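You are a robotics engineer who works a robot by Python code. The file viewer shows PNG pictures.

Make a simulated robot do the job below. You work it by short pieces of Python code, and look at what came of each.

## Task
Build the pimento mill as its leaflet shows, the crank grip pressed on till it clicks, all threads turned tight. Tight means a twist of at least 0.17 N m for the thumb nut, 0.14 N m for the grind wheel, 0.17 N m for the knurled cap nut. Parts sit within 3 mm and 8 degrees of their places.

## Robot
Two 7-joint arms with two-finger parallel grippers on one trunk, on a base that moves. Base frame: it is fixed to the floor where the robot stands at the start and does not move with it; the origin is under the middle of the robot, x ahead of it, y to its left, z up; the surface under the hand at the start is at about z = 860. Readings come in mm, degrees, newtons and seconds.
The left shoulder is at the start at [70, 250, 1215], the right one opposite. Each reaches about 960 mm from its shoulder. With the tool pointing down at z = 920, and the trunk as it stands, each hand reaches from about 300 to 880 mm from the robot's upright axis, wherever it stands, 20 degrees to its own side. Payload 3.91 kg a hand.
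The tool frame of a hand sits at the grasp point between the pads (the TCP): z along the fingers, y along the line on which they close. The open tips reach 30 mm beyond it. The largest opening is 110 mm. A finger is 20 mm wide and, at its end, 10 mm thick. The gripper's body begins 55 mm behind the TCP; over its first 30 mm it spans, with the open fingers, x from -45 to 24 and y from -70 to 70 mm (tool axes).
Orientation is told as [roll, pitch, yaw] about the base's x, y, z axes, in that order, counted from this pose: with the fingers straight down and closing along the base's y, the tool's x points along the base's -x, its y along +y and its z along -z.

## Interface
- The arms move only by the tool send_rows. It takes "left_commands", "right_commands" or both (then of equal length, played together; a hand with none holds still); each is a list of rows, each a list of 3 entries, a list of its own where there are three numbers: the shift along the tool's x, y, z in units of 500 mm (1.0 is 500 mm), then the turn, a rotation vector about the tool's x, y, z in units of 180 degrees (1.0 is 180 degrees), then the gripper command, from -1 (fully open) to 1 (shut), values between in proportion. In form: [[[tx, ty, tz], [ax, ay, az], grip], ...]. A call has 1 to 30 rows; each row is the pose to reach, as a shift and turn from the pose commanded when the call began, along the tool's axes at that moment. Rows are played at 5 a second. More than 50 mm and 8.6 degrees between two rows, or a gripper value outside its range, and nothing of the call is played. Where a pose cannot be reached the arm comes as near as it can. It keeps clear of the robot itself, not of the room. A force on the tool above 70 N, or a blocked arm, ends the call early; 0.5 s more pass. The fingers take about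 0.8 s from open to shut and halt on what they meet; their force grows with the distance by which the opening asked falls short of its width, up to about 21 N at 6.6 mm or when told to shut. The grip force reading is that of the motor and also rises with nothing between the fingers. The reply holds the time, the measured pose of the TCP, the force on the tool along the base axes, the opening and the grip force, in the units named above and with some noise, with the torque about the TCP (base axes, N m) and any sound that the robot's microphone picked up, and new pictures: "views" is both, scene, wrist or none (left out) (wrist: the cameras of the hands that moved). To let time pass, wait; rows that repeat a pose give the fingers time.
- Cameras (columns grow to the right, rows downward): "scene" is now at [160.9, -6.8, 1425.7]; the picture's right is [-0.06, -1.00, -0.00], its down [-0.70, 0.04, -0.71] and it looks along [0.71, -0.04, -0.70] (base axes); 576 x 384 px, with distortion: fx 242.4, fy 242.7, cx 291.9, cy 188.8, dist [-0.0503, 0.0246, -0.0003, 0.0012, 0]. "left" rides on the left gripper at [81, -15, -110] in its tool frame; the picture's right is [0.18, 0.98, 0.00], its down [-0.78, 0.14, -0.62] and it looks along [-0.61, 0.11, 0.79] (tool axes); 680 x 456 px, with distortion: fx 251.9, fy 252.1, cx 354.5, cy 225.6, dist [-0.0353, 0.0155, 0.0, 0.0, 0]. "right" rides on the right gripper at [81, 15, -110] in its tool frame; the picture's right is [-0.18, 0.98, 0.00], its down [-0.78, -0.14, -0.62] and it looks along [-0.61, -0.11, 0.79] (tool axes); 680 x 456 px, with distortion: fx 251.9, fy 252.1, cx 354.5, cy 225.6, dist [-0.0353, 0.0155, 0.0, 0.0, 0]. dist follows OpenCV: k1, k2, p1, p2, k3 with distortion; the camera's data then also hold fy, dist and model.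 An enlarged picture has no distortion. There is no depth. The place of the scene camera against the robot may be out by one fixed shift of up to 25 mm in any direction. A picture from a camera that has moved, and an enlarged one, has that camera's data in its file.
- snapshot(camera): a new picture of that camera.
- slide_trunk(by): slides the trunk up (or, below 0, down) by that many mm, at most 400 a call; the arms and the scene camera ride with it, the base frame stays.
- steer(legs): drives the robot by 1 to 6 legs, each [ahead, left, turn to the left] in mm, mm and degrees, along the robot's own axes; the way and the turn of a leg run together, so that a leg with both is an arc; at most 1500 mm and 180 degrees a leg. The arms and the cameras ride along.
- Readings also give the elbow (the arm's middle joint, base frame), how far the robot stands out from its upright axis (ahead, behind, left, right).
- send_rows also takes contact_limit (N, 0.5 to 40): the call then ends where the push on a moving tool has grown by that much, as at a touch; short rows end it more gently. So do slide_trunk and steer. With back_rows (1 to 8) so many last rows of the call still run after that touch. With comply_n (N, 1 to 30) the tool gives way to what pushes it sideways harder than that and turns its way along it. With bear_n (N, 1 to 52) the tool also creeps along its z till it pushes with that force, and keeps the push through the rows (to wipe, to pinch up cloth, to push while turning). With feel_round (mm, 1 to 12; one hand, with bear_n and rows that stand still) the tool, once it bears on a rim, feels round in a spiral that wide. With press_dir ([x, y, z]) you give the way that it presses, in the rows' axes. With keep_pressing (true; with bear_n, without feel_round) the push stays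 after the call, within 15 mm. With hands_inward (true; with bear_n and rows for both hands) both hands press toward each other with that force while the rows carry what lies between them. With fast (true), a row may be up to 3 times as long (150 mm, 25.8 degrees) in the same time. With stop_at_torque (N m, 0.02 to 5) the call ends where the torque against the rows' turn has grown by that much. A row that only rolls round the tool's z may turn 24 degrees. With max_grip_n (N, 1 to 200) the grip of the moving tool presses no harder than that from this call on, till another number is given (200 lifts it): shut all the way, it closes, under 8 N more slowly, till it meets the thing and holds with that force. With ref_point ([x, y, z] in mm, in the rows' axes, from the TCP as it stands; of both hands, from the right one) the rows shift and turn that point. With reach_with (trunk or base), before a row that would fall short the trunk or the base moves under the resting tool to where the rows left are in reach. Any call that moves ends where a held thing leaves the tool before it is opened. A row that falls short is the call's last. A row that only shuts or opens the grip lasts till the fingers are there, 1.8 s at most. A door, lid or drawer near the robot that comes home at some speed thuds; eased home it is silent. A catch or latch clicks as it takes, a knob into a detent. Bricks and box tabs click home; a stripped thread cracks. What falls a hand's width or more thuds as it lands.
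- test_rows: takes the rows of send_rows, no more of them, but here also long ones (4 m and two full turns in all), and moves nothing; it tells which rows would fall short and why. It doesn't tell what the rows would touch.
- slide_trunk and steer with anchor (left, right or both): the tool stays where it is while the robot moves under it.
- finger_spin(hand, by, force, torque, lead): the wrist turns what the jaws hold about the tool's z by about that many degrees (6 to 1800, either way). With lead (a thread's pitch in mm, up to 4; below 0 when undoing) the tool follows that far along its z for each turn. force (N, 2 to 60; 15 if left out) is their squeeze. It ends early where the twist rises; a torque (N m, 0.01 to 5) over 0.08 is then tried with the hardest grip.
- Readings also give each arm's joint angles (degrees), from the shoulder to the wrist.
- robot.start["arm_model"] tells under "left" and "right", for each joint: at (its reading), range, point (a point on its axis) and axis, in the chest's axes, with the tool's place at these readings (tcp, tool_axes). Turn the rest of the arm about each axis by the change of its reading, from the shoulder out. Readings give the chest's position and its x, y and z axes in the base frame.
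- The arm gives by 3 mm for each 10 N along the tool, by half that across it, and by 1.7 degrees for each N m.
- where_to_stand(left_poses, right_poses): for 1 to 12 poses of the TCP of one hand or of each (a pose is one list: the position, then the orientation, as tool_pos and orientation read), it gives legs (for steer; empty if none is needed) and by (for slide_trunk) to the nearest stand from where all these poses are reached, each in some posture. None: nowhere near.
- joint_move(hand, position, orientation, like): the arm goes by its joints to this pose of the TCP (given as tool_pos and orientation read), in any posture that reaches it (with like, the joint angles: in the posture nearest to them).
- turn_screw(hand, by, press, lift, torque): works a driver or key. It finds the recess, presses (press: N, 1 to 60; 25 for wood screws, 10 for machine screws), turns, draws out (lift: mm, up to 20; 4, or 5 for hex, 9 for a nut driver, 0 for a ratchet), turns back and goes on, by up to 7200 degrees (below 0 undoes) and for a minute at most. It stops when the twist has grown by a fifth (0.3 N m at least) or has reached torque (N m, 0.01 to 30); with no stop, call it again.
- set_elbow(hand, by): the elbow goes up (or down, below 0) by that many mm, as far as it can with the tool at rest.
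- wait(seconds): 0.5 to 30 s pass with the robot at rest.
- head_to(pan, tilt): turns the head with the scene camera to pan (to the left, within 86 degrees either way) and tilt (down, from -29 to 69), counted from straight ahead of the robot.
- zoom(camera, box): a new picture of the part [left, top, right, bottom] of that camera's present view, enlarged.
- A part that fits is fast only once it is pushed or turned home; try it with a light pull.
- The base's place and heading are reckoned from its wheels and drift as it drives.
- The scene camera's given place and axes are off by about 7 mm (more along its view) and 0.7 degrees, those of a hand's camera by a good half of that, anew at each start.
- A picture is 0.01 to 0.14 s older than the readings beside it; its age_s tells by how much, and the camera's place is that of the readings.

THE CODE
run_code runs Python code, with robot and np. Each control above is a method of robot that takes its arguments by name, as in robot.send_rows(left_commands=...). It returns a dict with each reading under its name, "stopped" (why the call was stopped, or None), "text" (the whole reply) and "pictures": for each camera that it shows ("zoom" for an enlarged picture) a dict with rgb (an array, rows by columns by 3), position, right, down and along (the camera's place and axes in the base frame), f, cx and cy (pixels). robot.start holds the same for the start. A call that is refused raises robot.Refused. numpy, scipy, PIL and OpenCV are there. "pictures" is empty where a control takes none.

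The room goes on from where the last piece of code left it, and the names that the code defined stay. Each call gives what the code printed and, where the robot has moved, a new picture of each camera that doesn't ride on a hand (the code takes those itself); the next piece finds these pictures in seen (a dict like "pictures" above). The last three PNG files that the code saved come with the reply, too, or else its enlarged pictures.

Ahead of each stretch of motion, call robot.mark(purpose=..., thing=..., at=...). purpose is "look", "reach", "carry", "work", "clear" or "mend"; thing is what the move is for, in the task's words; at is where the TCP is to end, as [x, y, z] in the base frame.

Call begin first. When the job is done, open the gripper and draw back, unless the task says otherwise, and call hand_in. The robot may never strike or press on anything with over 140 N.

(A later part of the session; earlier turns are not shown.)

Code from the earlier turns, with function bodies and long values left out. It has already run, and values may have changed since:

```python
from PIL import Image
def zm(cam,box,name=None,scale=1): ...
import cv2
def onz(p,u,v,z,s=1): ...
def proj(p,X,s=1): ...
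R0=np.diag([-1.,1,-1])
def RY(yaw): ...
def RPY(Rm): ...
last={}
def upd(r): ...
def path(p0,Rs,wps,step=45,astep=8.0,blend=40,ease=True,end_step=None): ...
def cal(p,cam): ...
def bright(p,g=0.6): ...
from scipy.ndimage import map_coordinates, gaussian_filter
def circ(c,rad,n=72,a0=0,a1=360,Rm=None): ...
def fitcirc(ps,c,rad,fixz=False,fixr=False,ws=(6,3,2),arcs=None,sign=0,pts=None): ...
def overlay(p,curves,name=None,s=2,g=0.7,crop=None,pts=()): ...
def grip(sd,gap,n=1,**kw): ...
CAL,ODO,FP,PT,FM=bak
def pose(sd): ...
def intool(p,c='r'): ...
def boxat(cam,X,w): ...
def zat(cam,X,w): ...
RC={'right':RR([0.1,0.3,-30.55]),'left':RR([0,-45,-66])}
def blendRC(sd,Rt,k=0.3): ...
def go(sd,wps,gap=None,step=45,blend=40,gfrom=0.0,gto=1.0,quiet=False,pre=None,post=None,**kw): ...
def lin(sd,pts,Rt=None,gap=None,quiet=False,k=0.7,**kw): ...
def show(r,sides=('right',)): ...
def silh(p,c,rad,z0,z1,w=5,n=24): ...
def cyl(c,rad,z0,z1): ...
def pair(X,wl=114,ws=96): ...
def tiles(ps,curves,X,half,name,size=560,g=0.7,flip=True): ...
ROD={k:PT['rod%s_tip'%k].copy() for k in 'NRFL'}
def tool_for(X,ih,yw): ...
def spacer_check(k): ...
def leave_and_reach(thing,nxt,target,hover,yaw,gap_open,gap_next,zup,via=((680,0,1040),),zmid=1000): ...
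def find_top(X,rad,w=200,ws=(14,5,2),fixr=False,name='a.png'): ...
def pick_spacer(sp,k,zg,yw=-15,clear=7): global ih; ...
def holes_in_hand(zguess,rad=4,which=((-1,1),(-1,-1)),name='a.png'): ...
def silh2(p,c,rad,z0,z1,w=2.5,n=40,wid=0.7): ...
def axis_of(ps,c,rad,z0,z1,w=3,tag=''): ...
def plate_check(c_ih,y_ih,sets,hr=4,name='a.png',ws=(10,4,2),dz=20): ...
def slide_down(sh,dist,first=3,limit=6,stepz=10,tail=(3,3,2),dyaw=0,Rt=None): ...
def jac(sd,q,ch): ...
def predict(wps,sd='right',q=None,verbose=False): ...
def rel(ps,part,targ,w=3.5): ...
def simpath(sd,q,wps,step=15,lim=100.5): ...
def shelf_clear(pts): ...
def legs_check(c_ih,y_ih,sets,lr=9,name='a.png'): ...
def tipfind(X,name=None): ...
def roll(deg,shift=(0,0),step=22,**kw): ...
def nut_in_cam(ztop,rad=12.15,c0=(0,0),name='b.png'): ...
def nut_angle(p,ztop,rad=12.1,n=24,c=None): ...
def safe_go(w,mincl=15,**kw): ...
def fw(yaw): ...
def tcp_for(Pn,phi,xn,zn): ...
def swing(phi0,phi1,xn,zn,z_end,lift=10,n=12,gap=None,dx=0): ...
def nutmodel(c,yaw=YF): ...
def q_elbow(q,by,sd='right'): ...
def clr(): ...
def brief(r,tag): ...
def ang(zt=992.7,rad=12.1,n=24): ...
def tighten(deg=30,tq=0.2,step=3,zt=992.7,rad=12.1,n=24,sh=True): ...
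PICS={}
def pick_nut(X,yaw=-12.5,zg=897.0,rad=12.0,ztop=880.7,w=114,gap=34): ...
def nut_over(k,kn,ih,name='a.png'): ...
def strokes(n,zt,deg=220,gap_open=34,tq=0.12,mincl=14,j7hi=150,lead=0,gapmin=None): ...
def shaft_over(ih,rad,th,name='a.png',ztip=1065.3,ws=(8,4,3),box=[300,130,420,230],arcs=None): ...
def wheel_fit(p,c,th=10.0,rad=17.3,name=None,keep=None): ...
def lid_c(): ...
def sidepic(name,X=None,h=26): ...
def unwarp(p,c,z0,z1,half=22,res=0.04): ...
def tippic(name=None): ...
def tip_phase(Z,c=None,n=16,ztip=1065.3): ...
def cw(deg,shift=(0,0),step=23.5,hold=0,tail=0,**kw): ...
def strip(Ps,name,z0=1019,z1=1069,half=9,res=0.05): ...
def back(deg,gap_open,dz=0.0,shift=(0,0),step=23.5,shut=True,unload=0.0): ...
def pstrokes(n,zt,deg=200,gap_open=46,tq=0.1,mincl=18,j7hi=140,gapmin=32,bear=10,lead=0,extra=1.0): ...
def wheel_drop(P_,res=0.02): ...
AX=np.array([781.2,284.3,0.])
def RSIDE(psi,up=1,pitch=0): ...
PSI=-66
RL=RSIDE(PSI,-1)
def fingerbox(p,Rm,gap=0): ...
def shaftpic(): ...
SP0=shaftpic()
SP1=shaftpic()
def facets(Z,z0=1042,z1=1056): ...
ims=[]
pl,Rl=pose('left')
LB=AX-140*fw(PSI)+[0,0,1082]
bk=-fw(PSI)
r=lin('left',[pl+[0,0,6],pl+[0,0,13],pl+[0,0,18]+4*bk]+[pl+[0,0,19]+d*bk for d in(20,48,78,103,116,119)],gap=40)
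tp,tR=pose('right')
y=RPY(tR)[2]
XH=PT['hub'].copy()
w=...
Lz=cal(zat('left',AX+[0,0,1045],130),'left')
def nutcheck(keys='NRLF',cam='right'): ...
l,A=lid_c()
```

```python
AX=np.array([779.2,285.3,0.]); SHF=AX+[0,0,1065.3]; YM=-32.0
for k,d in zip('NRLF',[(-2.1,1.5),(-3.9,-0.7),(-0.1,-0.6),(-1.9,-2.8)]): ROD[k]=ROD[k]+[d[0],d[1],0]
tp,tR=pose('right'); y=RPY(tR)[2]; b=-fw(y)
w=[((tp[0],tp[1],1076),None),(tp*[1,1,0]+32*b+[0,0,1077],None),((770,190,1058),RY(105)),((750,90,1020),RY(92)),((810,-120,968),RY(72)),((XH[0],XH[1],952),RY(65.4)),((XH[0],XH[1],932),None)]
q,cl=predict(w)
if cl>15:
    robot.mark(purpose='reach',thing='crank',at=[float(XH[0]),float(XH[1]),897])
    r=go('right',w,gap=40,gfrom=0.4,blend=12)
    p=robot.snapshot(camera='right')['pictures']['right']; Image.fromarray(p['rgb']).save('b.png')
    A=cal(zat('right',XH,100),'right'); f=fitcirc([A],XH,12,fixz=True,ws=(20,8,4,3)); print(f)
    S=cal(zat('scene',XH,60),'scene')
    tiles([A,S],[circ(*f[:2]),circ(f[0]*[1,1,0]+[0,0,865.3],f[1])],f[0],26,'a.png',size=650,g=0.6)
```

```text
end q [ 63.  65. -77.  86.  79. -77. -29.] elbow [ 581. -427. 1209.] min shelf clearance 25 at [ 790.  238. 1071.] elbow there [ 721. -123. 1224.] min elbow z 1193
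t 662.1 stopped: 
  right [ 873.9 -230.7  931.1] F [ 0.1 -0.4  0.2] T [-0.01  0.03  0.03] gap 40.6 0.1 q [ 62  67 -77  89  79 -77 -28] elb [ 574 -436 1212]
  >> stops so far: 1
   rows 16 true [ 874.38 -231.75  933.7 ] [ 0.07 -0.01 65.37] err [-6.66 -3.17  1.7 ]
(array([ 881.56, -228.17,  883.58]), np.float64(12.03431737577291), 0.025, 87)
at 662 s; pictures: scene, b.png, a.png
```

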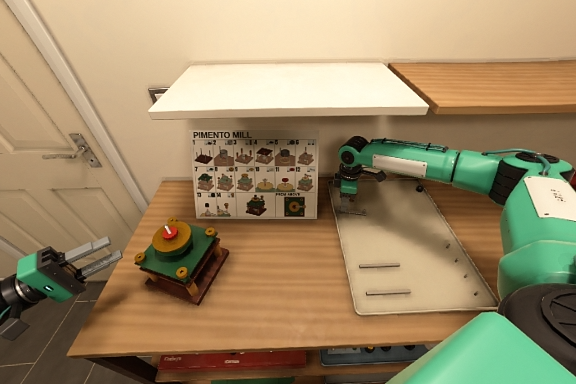

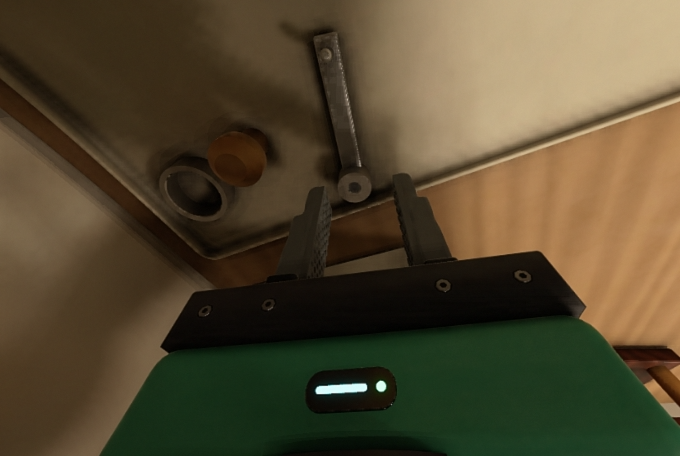

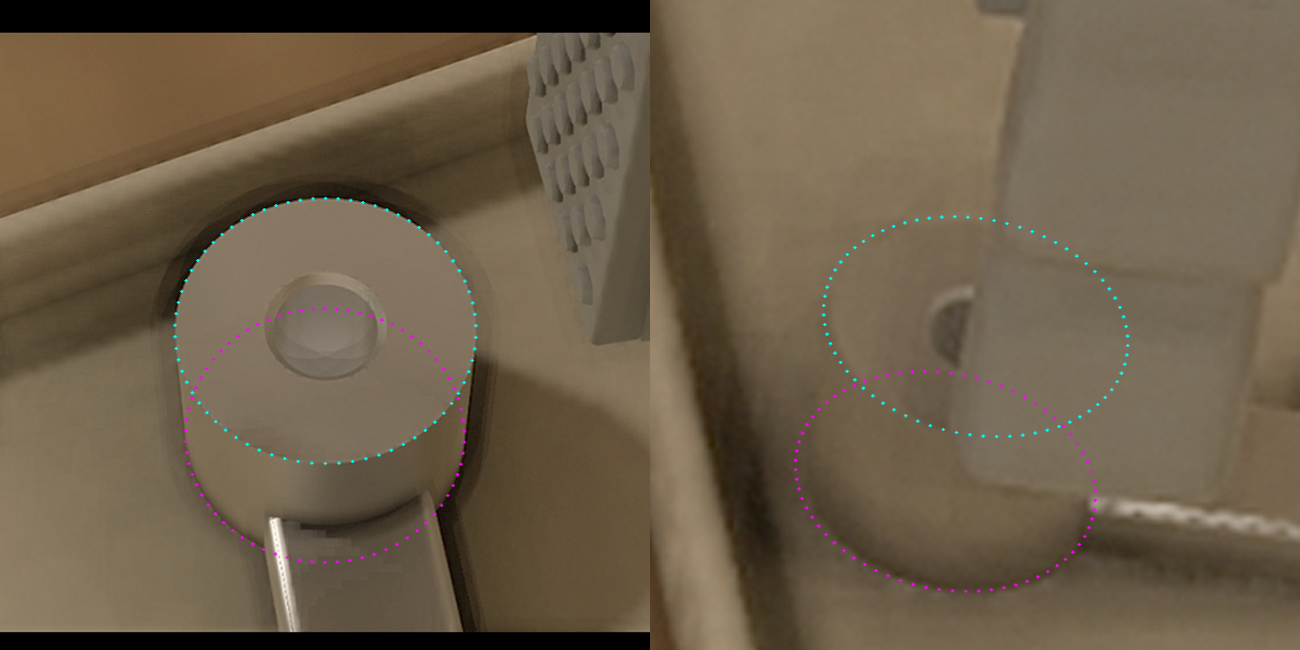

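```python
c=f[0].copy(); Pz=cal(zat('right',PT['pin']-[0,0,8],80),'right'); PICS['pin1']=Pz
PICS['knob3']=cal(zat('right',PT['grip']-[0,0,15],130),'right')
r=go('right',[((c[0],c[1],920),RY(65.4)),((c[0],c[1],897.8),None)],step=12,blend=5,gap=34,gto=0.4,post=(None,4))
tp,tR=pose('right'); gi=intool(zm('right',[300,130,420,230]))
g=fitcirc([gi],[0,0,883.5-tp[2]],12.0,fixz=True,ws=(20,8,4,3)); print('in hand',g); CHI=g[0].copy()
PINI=intool(zat('right',PT['pin']-[0,0,8],90)); CR0=intool(robot.snapshot(camera='right')['pictures']['right'])
overlay(gi,[circ(*g[:2])],'a.png',s=1.0)
Image.fromarray(np.hstack([bright(Pz,0.6),bright(PINI,0.6)])).save('b.png')
Image.fromarray(bright(PICS['knob3'],0.6)).save('c.png')
```

```text
t 664.7 stopped: 
  right [ 881.6 -228.2  895.8] F [-0.6 -0.4  1. ] T [-0.04  0.01  0.02] gap 23.3 21.2 q [ 60  64 -78  85  78 -74 -28] elb [ 585 -423 1196]
  >> stops so far: 1
   rows 10 true [ 882.01 -228.63  897.96] [ 0.22  0.06 64.9 ] err [ 0.45 -0.46  0.16]
in hand (array([  0.86,   0.03, -14.46]), np.float64(12.095851880623194), 0.037, 81)
at 665 s; pictures: scene, a.png, b.png, c.png
```

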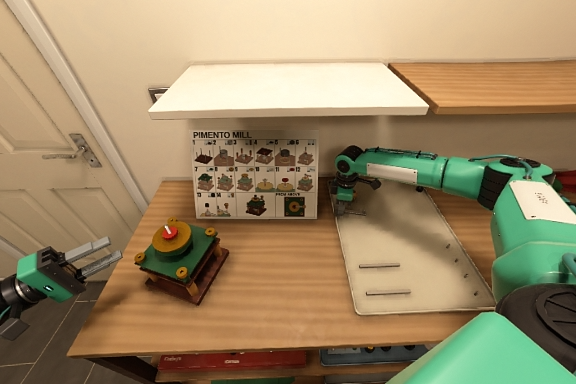

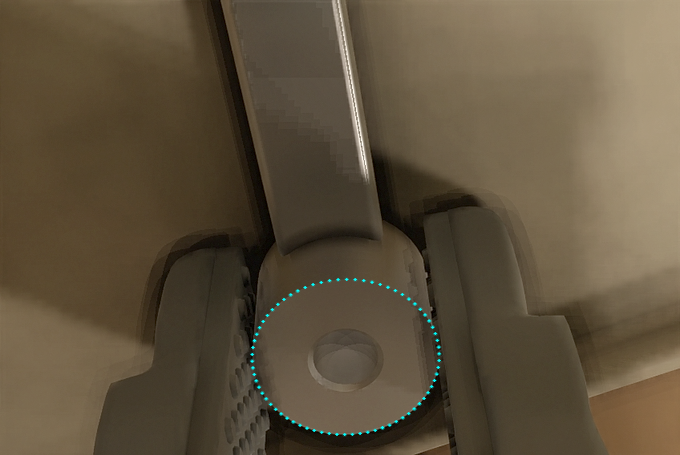

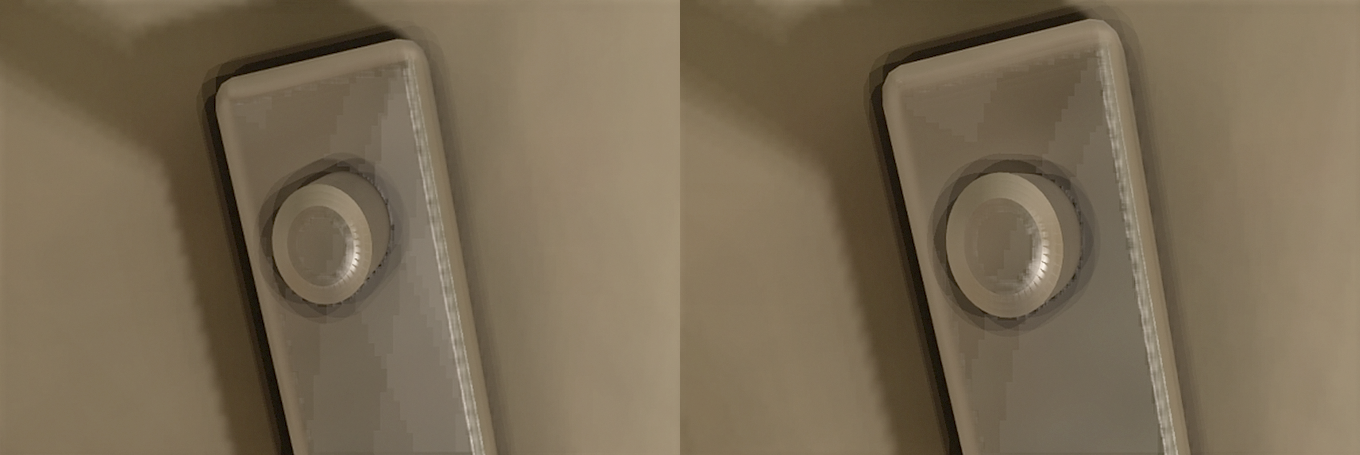

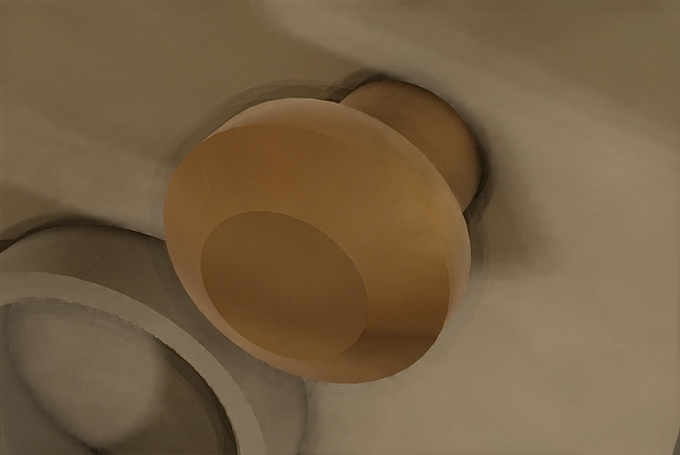

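```python
fp=fitcirc([PINI],[-80,0,889.2-tp[2]],3.6,fixz=True,ws=(25,10,5,3)); print('pin in hand',fp); armang=np.degrees(np.arctan2(*(CHI-fp[0])[1::-1])); print(armang,np.linalg.norm((CHI-fp[0])[:2]))
yw=58.0-(armang if abs(armang)<6 else 0)
HV=SHF+[0,0,32.5+9]
w=[((tp[0],tp[1],935),None),((800,-130,962),None),((700,70,1025),RY(yw)),((690,190,1085),None),((725,262,1106),None),(HV,None)]
_,cl=predict(w)
if cl>15:
    robot.mark(purpose='carry',thing='crank',at=[float(v) for v in HV])
    r=go('right',w,step=30,blend=30); print(clr())
    if not r['stopped']:
        tp,tR=pose('right'); gi=intool(zm('right',[300,130,420,230])); g=fitcirc([gi],CHI,12.05,fixz=True,ws=(8,4,3)); print('in hand',g)
        top=tp+tR@R0@g[0]; bot=top+18*tR[:,2]; l,A=lid_c(); print('lid',l,'shift',l[0]-bot)
        P2=intool(zat('right',tp+tR@R0@fp[0]-[0,0,8],90)); fp2=fitcirc([P2],fp[0],fp[1],fixz=True,ws=(10,5,3)); print('pin now',fp2)
        Lz=cal(zat('left',AX+[0,0,1075]-25*fw(58),200),'left')
        tiles([Lz],[cyl(bot,12,bot[2],top[2]),cyl(AX,4,1045,1062),np.array([bot-d*fw(58) for d in range(0,92,3)])],AX+[0,0,1075]-25*fw(58),70,'a.png',size=900,flip=False); Image.open('a.png').rotate(-90).save('a.png')
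        overlay(A,[circ(*l[:2]),circ(top,12)],'b.png',s=1.2)
```

```text
pin in hand (array([-80.73,  -0.14,  -8.76]), np.float64(3.0292937572430807), 0.01, 90)
0.11922971527357201 81.59177205493003
end q [ 83.  10. -78.  80.  81. -99.  26.] elbow [ 718.  -76. 1241.] min shelf clearance 24 at [ 720.  248. 1102.] elbow there [ 720. -116. 1227.] min elbow z 1181
t 670.8 stopped: 
  right [ 781.2  284.4 1103.8] F [ 0.   0.4 -0.6] T [ 0.04 -0.01 -0.01] gap 23.3 20.8 q [ 83  11 -79  81  81 -98  27] elb [ 722  -80 1247]
  >> stops so far: 1
   rows 25 true [ 780.47  286.27 1106.52] [-0.01 -0.08 57.6 ] err [ 1.27  0.97 -0.28]
21.144373156391353
in hand (array([  0.84,   0.02, -14.46]), np.float64(12.074364388514471), 0.036, 84)
lid (array([ 778.78,  284.93, 1024.  ]), np.float64(45.903568969874556), 0.063, 68) shift [ -2.15  -2.1  -50.06]
pin now (array([-80.69,  -0.13,  -8.76]), np.float64(3.019229492605603), 0.012, 87)
at 671 s; pictures: scene, a.png, b.png
```

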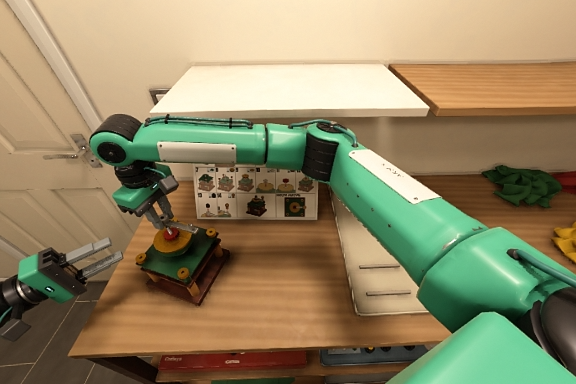

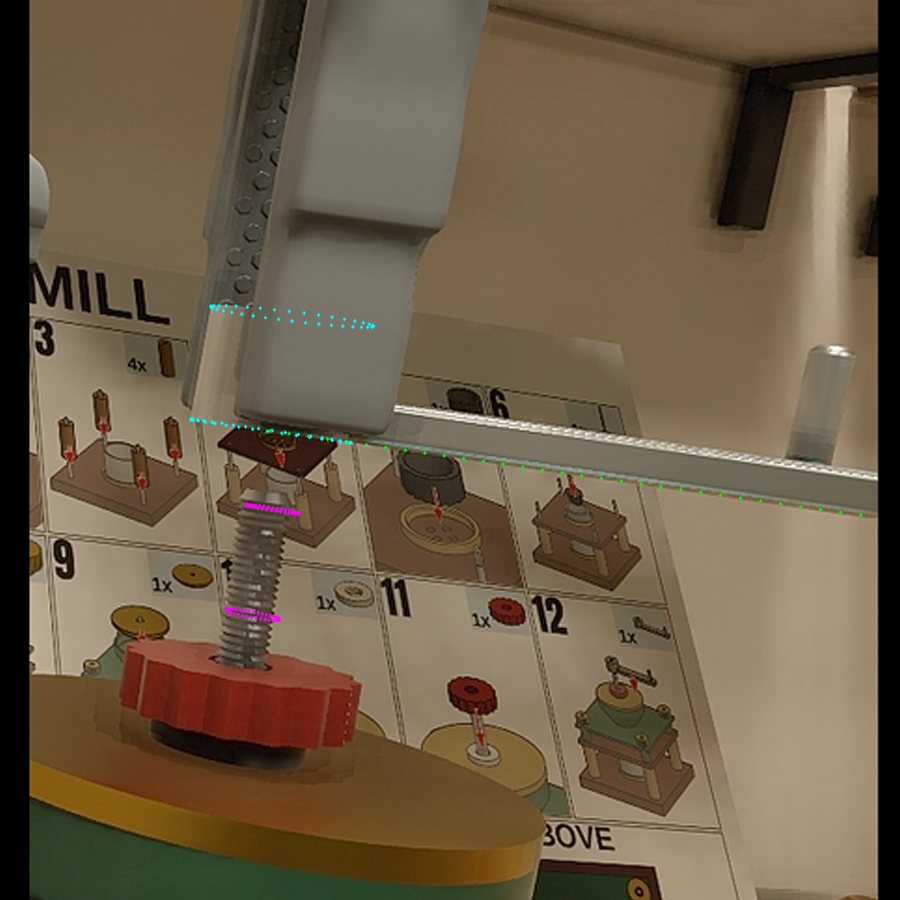

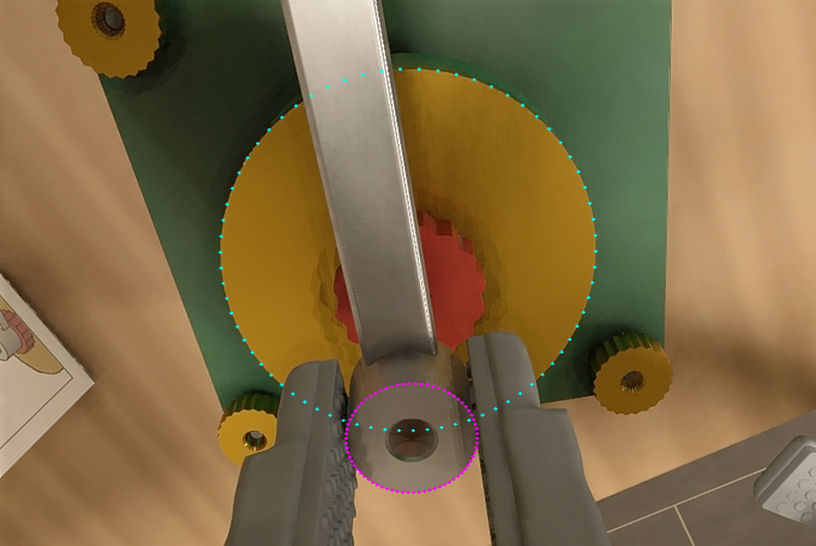

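```python
robot.mark(purpose='carry',thing='crank',at=[778.4,284.4,1070.5])
r=slide_down([-2.05,-1.85],37,first=3,limit=5,stepz=5,tail=(3,2,2),Rt=RY(58))
Lz=cal(zat('left',AX+[0,0,1050]-25*fw(58),200),'left')
tiles([Lz],[],AX+[0,0,1050]-25*fw(58),70,'a.png',size=900,flip=False); Image.open('a.png').rotate(-90).save('a.png')
p=zm('right',[280,110,440,250],'b.png')
```

```text
t 673.7 stopped: stopped in row 10 (right hand): the force on the tool changed by as much as was asked; the commanded pose now 
  right [ 777.   284.2 1066.2] F [-0.4 -1.4  0.8] T [ 0.06  0.02 -0.03] gap 23.3 21.4 q [ 80  11 -80  81  79 -96  26] elb [ 715  -84 1225]
  >> stops so far: 1
   true [ 778.85  283.58 1069.76] [-0.03  0.25 58.07]
   went 36.76079235906377
at 674 s; pictures: scene, a.png, b.png
```

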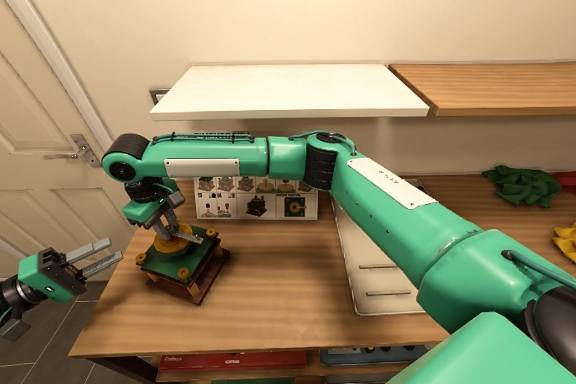

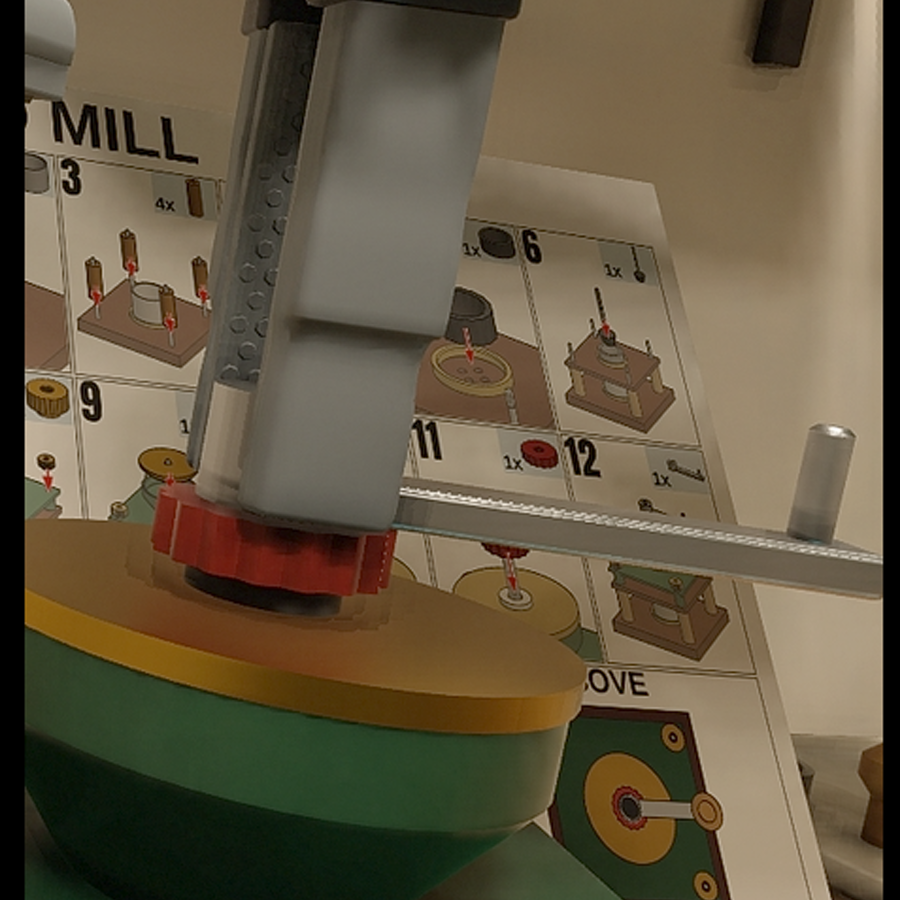

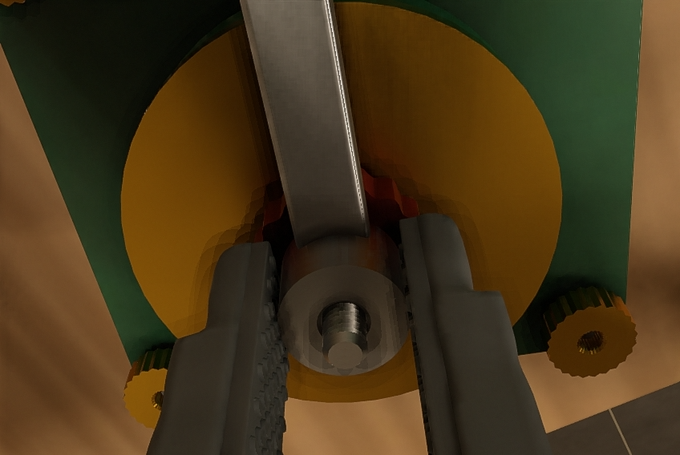

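```python
XK=np.array([900,-572,880.])
f=fitcirc([PICS['cap1'],PICS['cap2']],XK,11,ws=(40,20,8,4,3)); print('cap from earlier pictures',f)
tiles([PICS['cap1'],PICS['cap2']],[circ(*f[:2]),circ(f[0]*[1,1,0]+[0,0,865.3],12)],f[0],25,'c.png',size=500,g=0.5)
tp,tR=pose('right')
w=[((tp[0],tp[1],1102),None),((730,250,1102),None),((700,150,1060),None),((740,-150,985),RY(66)),((870,-500,950),RY(77.5)),((XK[0]-2,XK[1],948),None),((XK[0]-2,XK[1],930),None)]
q,cl=predict(w)
if cl>15:
    robot.mark(purpose='clear',thing='crank',at=[float(tp[0]),float(tp[1]),1102]); grip('right',38)
    robot.mark(purpose='reach',thing='knurled cap nut',at=[900.,-572.,897.])
    r=go('right',w,gap=42,gfrom=0.4,blend=14)
    p=robot.snapshot(camera='right')['pictures']['right']; Image.fromarray(p['rgb']).save('b.png')
    A=cal(zat('right',XK,100),'right'); Image.fromarray(bright(A,0.5)).save('a.png')
```

```text
cap from earlier pictures (array([ 904.7 , -565.89,  887.28]), np.float64(13.223500112678908), 0.167, 129)
end q [ 63.  69. -80.  37.  96. -74. -95.] elbow [ 565. -444. 1221.] min shelf clearance 20 at [ 736.  250. 1100.] elbow there [ 722. -116. 1233.] min elbow z 1205
t 674.3 stopped: 
  right [ 777.2  284.3 1066.1] F [ 0.4 -0.5  0.1] T [0.01 0.04 0.03] gap 38.4 0.0 q [ 80  11 -80  81  79 -96  26] elb [ 715  -82 1224]
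  >> stops so far: 1
t 680.6 stopped: 
  right [ 893.9 -572.4  929.5] F [ 0.3  0.4 -0.9] T [-0.02 -0.01  0.01] gap 42.2 0.1 q [ 62  70 -77  40  95 -74 -94] elb [ 556 -453 1221]
  >> stops so far: 1
   rows 24 true [ 895.56 -572.77  931.58] [ 0.05 -0.07 77.24] err [-2.44 -0.77  1.58]
at 681 s; pictures: scene, c.png, b.png, a.png
```

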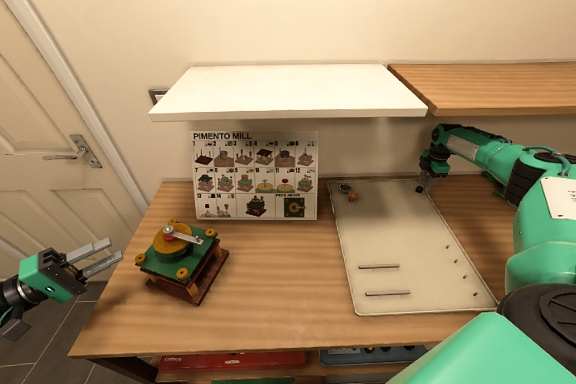

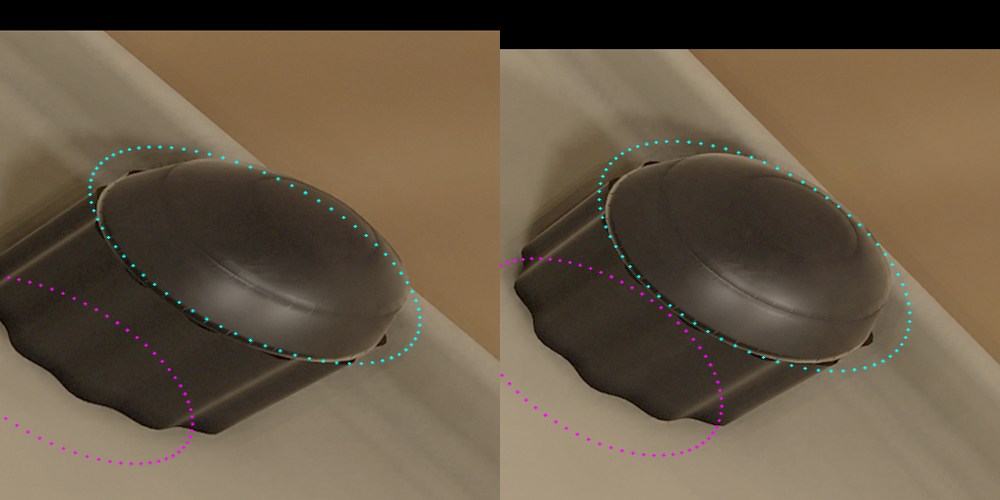

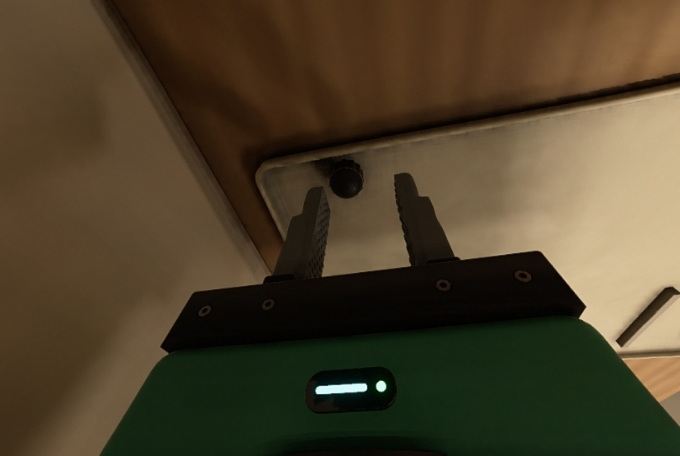

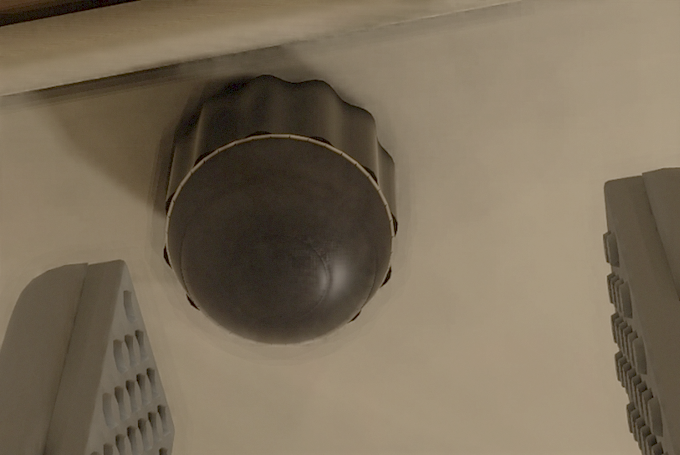

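```python
ptsA=[(168,225),(177,192),(200,164),(235,141),(275,135),(320,141),(360,166),(385,200),(392,235)]
ptsB=[(243,215),(262,188),(300,175),(350,181),(400,205),(450,245),(480,282),(490,315),(481,339)]
f=fitcirc([A,PICS['cap2']],[903,-570,880],11.5,pts=[ptsA,ptsB]); print(f)
f1=fitcirc([A],f[0],f[1],fixz=True,pts=[ptsA]); print(f1)
tiles([A,PICS['cap2']],[circ(*f[:2]),circ(f[0]*[1,1,0]+[0,0,865.5],12),circ(f[0]+[0,0,6],5,n=20)],f[0],22,'a.png',size=600,g=0.5)
```

```text
(array([ 905.6 , -572.88,  881.  ]), np.float64(12.259382718322641), 0.114, 18)
(array([ 905.76, -573.55,  881.  ]), np.float64(11.70377326974944), 0.039, 9)
at 681 s; pictures: a.png
```

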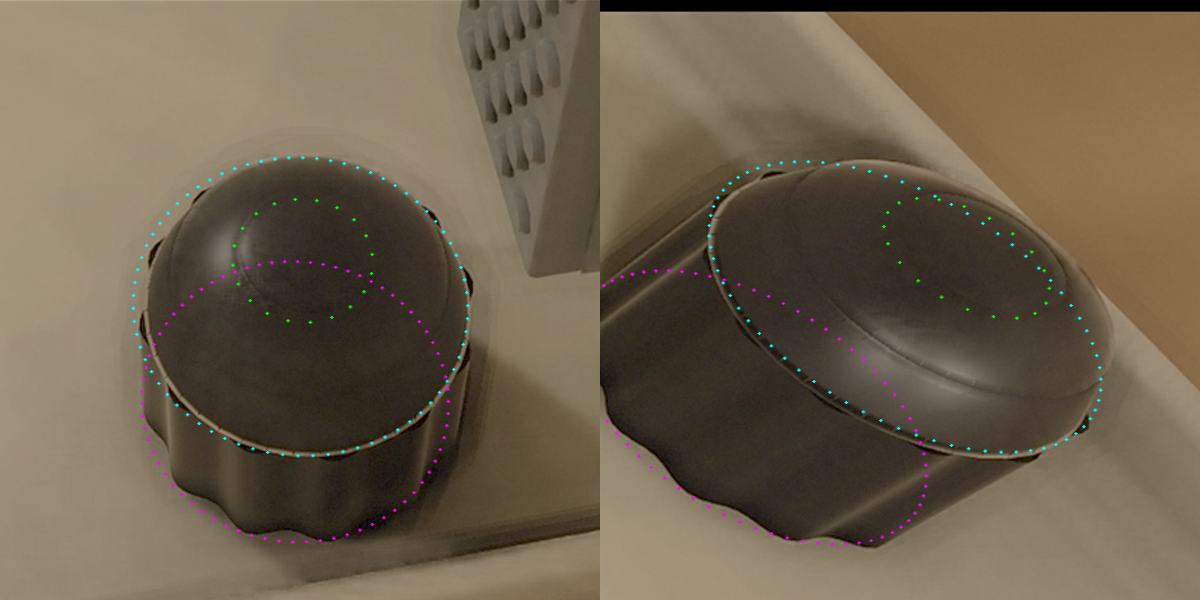

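```python
c=f1[0].copy()
r=go('right',[((c[0],c[1],921),RY(77.5)),((c[0],c[1],897.6),None)],step=12,blend=5,gap=35,gto=0.4,post=(None,4))
tp,tR=pose('right'); gi=intool(zm('right',[300,130,420,230]))
g=fitcirc([gi],[0,0,881.3-tp[2]],11.7,fixz=True,ws=(12,6,3),arcs=[(85,275)]); print('in hand',g); KHI=g[0].copy()
overlay(gi,[circ(*g[:2]),circ(g[0]-[0,0,16],12)],'a.png',s=1.3,g=0.5)
yw=134; HV=SHF+[0,0,32+8]
w=[((tp[0],tp[1],930),None),((860,-500,945),None),((735,-220,960),RY(90)),((670,70,1020),RY(112)),((680,190,1085),RY(122)),((720,265,1106),RY(130)),(HV,RY(yw))]
_,cl=predict(w); print(len(path(tp,RC['right'],w,step=40,blend=30)))
```

```text
t 683.2 stopped: 
  right [ 905.5 -573.5  894.5] F [0.1 0.1 0.2] T [ 0.05 -0.01  0.01] gap 23.2 21.5 q [ 60  64 -76  30  95 -72 -98] elb [ 579 -429 1199]
  >> stops so far: 1
   rows 10 true [ 907.65 -573.01  897.41] [-0.04  0.   77.27] err [ 1.88  0.54 -0.19]
in hand (array([ -0.82,   0.05, -16.11]), np.float64(11.829640703836692), 0.074, 88)
end q [ 82.  10. -78.  80.  81. -99. -50.] elbow [ 720.  -76. 1242.] min shelf clearance 23 at [ 726.  262. 1104.] elbow there [ 721. -103. 1232.] min elbow z 1184
28
at 683 s; pictures: scene, a.png
```

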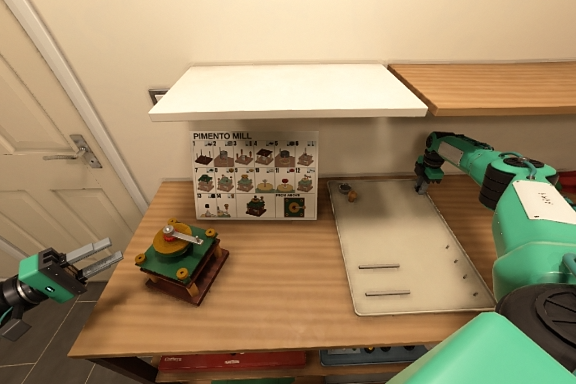

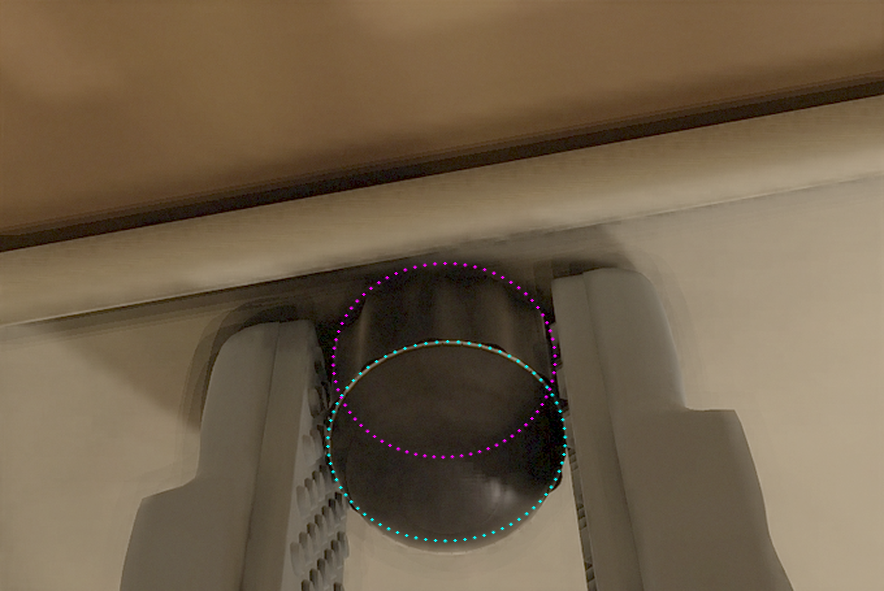

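```python
w=[((tp[0],tp[1],930),None),((860,-500,945),None),((735,-220,960),RY(90)),((665,70,1022),RY(112)),((672,190,1090),RY(122)),((718,268,1106),RY(130)),(HV,RY(yw))]
_,cl=predict(w)
if cl>15:
    robot.mark(purpose='carry',thing='knurled cap nut',at=[float(v) for v in HV])
    r=go('right',w,step=39,blend=30); print(clr())
    if not r['stopped']:
        tp,tR=pose('right'); gi=intool(zm('right',[300,130,420,230])); g=fitcirc([gi],KHI,11.8,fixz=True,ws=(8,4,3),arcs=[(85,275)]); print('in hand',g)
        top=tp+tR@R0@g[0]; bot=top+16*tR[:,2]; l,A=lid_c(); print('lid',l,'bottom',bot,'shift',l[0]-bot)
        Hh=cal(zat('right',AX+[0,0,1050],114),'right'); h=fitcirc([Hh],l[0]*[1,1,0]+[0,0,1055.5],12,fixz=True,ws=(10,5,3),arcs=[(yw+100,yw+260)]); print('hub',h,'shift',h[0]-bot)
        Lz=cal(zat('left',AX+[0,0,1068],100),'left'); ob,lat,q=silh2(Lz,AX,4,1056,1062,4); oa,_,qa=silh2(Lz,bot,12,bot[2]+0.5,bot[2]+2,3); print('left need %.2f (q %.1f %.1f)'%((AX+ob*lat-bot-oa*lat)@lat,qa,q),'lid says %.2f'%((l[0]-bot)@lat),lat)
        tiles([Lz],[cyl(bot,12,bot[2],top[2]),cyl(AX+ob*lat,4,1056,1062)],AX+[0,0,1070],32,'a.png',size=700,flip=False); Image.open('a.png').rotate(-90).save('a.png')
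        overlay(Hh,[circ(*h[:2]),circ(top,11.8)],'b.png',s=1.2,g=0.6)
```

```text
end q [ 82.  10. -79.  80.  81. -99. -50.] elbow [ 720.  -77. 1243.] min shelf clearance 22 at [ 705.  246. 1101.] elbow there [ 721. -119. 1228.] min elbow z 1184
t 690.1 stopped: 
  right [ 776.4  283.9 1101.8] F [ 0.  -0.4  0.4] T [-0.02  0.   -0.01] gap 23.2 21.0 q [ 83  11 -80  82  82 -98 -49] elb [ 723  -80 1244]
  >> stops so far: 1
   rows 29 true [ 775.52  285.82 1103.49] [  0.06   0.06 134.01] err [-3.68  0.52 -1.81]
20.599227041287236
in hand (array([ -1.74,   0.16, -16.11]), np.float64(11.660996249045716), 0.11, 85)
lid (array([ 776.12,  282.92, 1024.  ]), np.float64(45.95370623670383), 0.066, 75) bottom [ 776.62  284.41 1071.39] shift [ -0.5   -1.49 -47.39]
hub (array([ 775.57,  282.74, 1055.5 ]), np.float64(12.09154531396043), 0.028, 89) shift [ -1.05  -1.66 -15.89]
left need -2.10 (q 9.6 2.9) lid says -1.35 [0.75 0.66 0.  ]
at 690 s; pictures: scene, a.png, b.png
```

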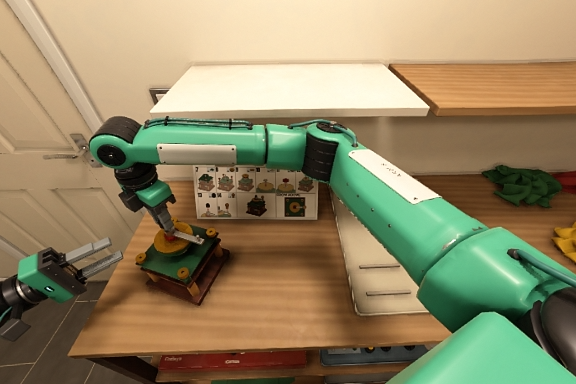

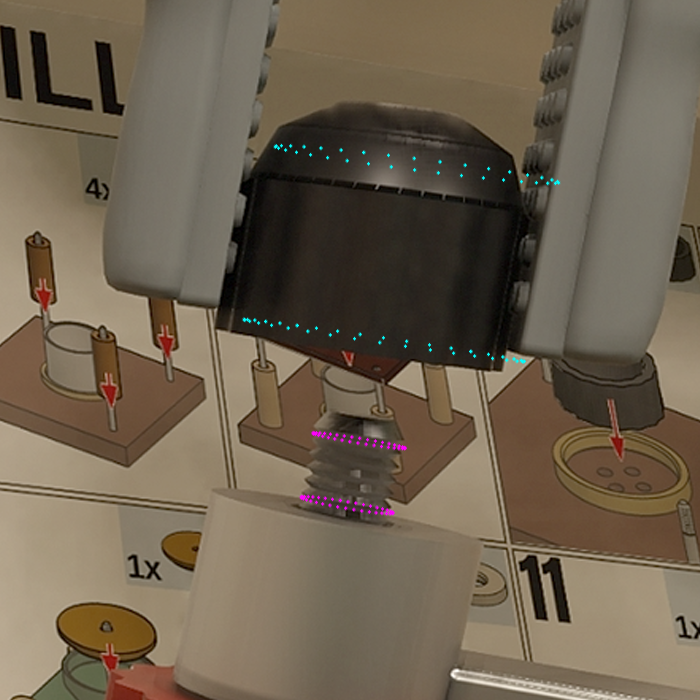

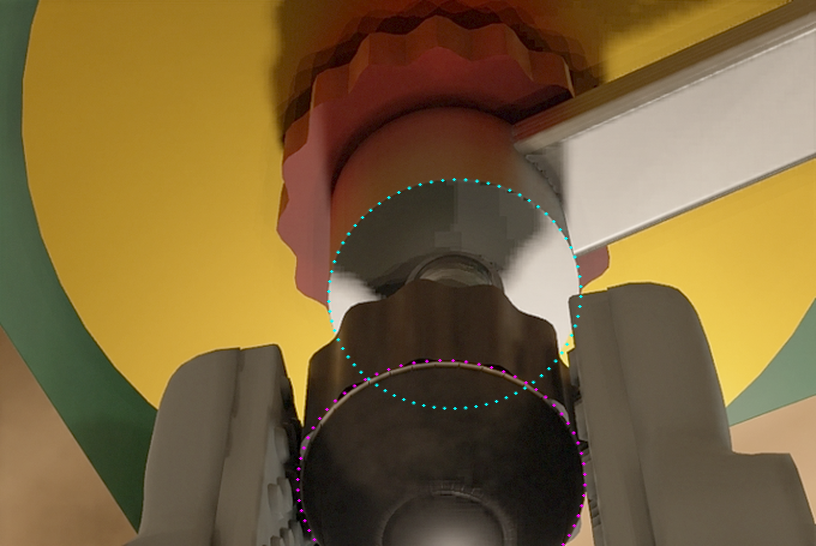

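```python
for u,v in((432,280),(490,285),(362,306)):
    X=onz(Hh,u/1.2,v/1.2,tp[2]-32); d=X-tp; print('lobe',np.round([d@fw(134),d@fw(224)],2),'-> centre x %.2f'%(d@fw(134)+np.sqrt(144-(d@fw(224))**2)))
robot.mark(purpose='carry',thing='knurled cap nut',at=[775.8,283.6,1092])
r=slide_down([0.1,-2.0],12,first=2,limit=4,stepz=3,tail=(2,2,2),Rt=RY(134))
def cappic(name=None):
    Lz=cal(zat('left',AX+[0,0,1058],100),'left')
    if name: tiles([Lz],[],AX+[-2,-1,1055],32,name,size=700,flip=False); Image.open(name).rotate(-90).save(name)
    return Lz
C0=cappic('a.png')
```

```text
lobe [-12.42   1.47] -> centre x -0.51
lobe [-11.07   6.28] -> centre x -0.85
lobe [-11.07  -4.9 ] -> centre x -0.11
t 691.6 stopped: stopped in row 5 (right hand): the force on the tool changed by as much as was asked; the commanded pose now l
  right [ 776.3  283.6 1093.6] F [-0.7 -0.2 -2.3] T [-0.01  0.02 -0.02] gap 23.2 21.2 q [ 82  11 -80  82  81 -98 -49] elb [ 719  -83 1242]
  >> stops so far: 1
   true [ 777.09  283.73 1095.38] [  0.     0.02 134.05]
   went 8.117291902897705
at 692 s; pictures: scene, a.png
```

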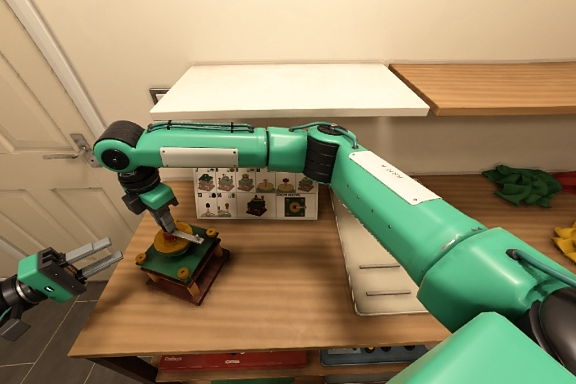

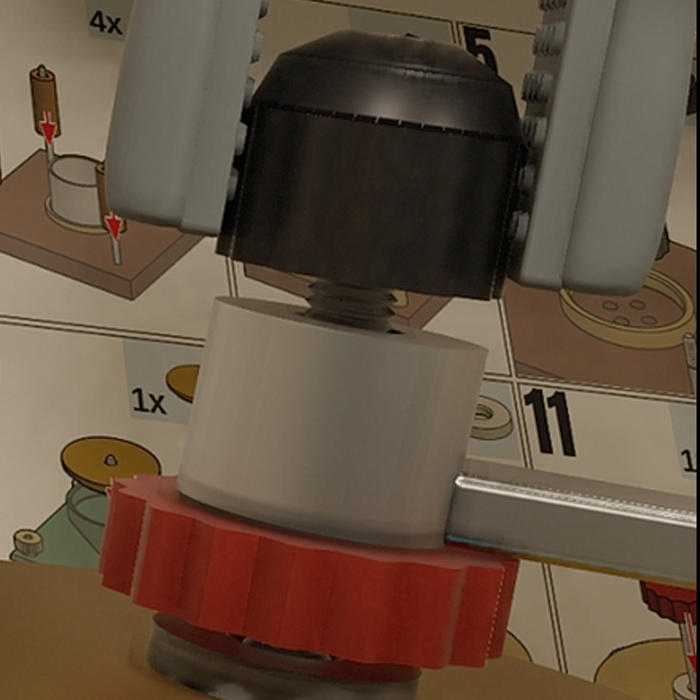

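```python
robot.mark(purpose='work',thing='knurled cap nut',at=[777,283.7,1088])
r=cw(190,hold=3,step=22,bear_n=10,stop_at_torque=0.15,ref_point=[0.5,0,0]); brief(r,'first')
CS=[C0,cappic()]
def pstrokes(n,zt,deg=195,gap_open=34,tq=0.1,mincl=15,j7hi=140,gapmin=22,bear=10,lead=0,extra=1.0):
    for i in range(n):
        F=np.array(last['right_ft_force']); j7=last['right_joint angles'][6]; z=pose('right')[0][2]
        r=back(j7-(j7hi-deg),gap_open,dz=np.clip(0.8*(z-(zt-lead*i))-extra,-5,2),shift=np.clip(0.15*F[:2],-1,1),unload=max(0,0.3*F[2])); brief(r,'back')
        if r['stopped'] or clr()<mincl or r['right_finger_gap']<gapmin: return r
        F=np.array(r['right_ft_force'])
        r=cw(deg,shift=np.clip(0.12*F[:2],-1,1),hold=2,bear_n=bear,stop_at_torque=tq); brief(r,'cw  ')
        CS.append(cappic())
        if r['stopped']: return r
    return r
def capstrip(Ps,name,res=0.07,half=15):
    ims=[]
    for P_ in Ps:
        ob,lat,q=silh2(P_,AX,12,1046,1053,5); im=unwarp(P_,AX+(ob*lat if q>2.5 else 0),1020,1085,half=half,res=res).copy()
        for z in range(1025,1085,5): y=int((1085-z)/res); cv2.line(im,(0,y),(20,y),(0,255,255),1)
        ims.append(im)
    Image.fromarray(np.hstack(ims)).save(name)
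if not r['stopped']: r=pstrokes(1,1091)
capstrip(CS,'a.png')
```

```text
first t 694.6  F [-1.1  1.1 10.2] Tz 0.02 gap 23.2 j7 136 j6 -110 elb z 1162 clr 60 [ 777.22  281.59 1092.37] [ -0.05   0.39 -55.88]
back t 698.0  F [-0.6 -0.4  0.3] Tz 0.02 gap 23.7 j7 -51 j6 -97 elb z 1244 clr 22 [ 778.19  282.99 1090.14] [  0.48  -0.04 135.36]
cw   t 700.8  F [-1.1  0.4 11. ] Tz 0.01 gap 23.7 j7 140 j6 -109 elb z 1164 clr 61 [ 777.54  283.79 1089.29] [ -0.     0.01 -59.52]
at 701 s; pictures: scene, a.png
```

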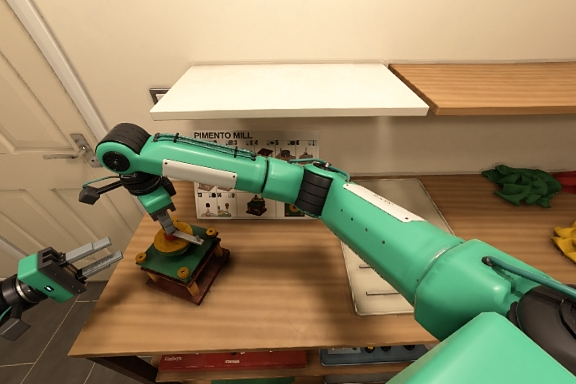

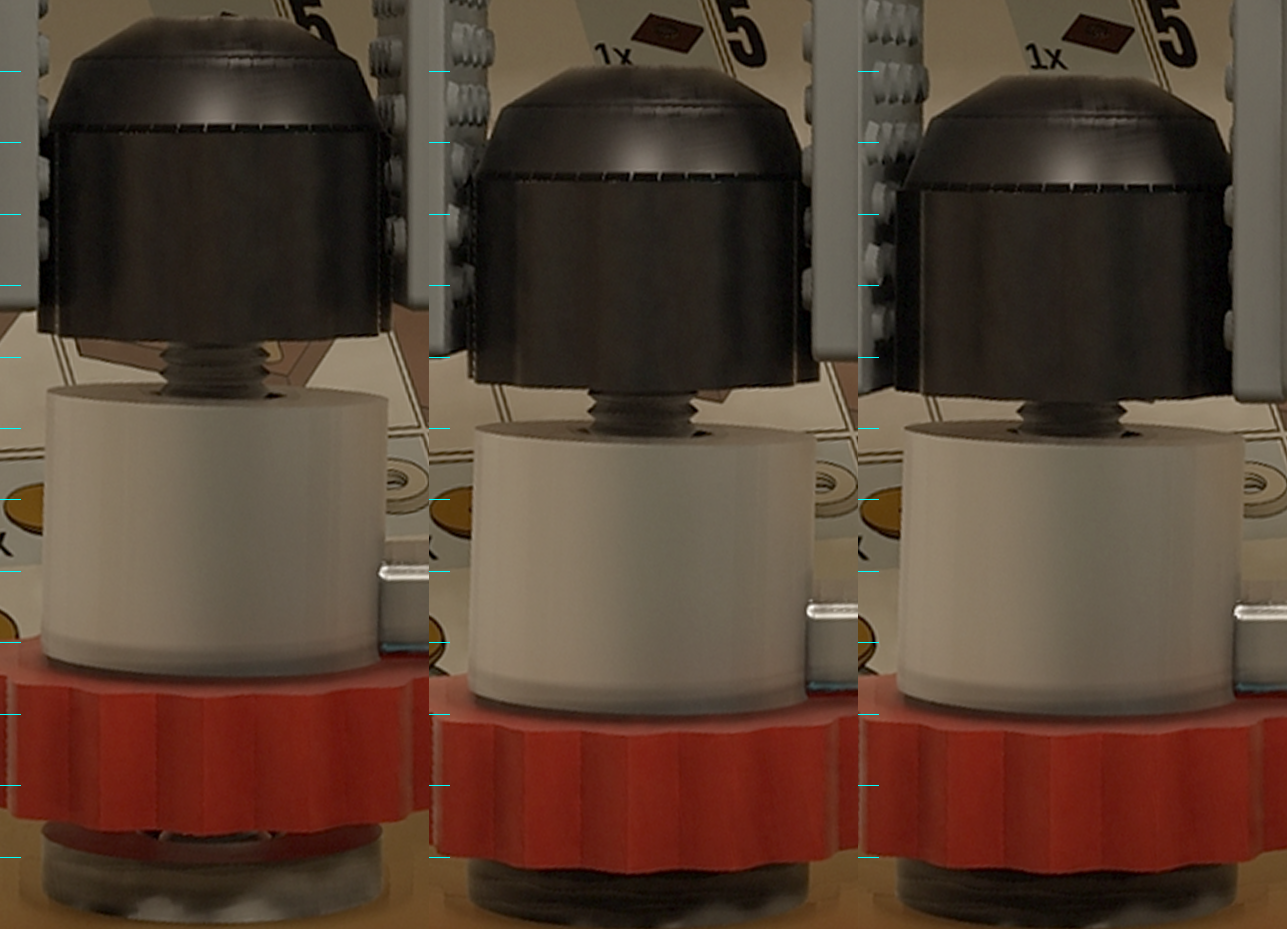

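```python
CS=CS[-1:]
r=pstrokes(3,1090.3)
capstrip(CS,'a.png',res=0.08)
```

```text
back t 704.2  F [0.3 0.1 0.5] Tz -0.04 gap 23.4 j7 -51 j6 -95 elb z 1252 clr 19 [ 777.14  283.84 1091.38] [  0.34   0.45 135.82]
cw   t 707.0  F [0.5 0.8 7.8] Tz 0.05 gap 23.4 j7 141 j6 -107 elb z 1172 clr 59 [ 777.19  281.86 1090.12] [ -0.05   0.07 -59.09]
back t 710.5  F [0.  0.2 0.7] Tz 0.03 gap 24.1 j7 -52 j6 -96 elb z 1248 clr 21 [ 776.04  282.24 1089.55] [  0.06   0.1  136.49]
cw   t 713.4  F [ 1.2 -0.2 10.4] Tz 0.05 gap 24.1 j7 140 j6 -108 elb z 1167 clr 62 [ 777.06  281.96 1088.2 ] [  0.14  -0.3  -58.65]
back t 717.0  F [-0.9 -0.5 -0.3] Tz 0.0 gap 23.8 j7 -51 j6 -95 elb z 1253 clr 18 [ 777.81  283.   1089.45] [  0.24   0.21 136.18]
cw   t 719.7  F [1.  0.  8.7] Tz 0.02 gap 23.8 j7 141 j6 -106 elb z 1178 clr 58 [ 776.32  281.33 1088.74] [  0.03   0.11 -58.84]
at 720 s; pictures: scene, a.png
```

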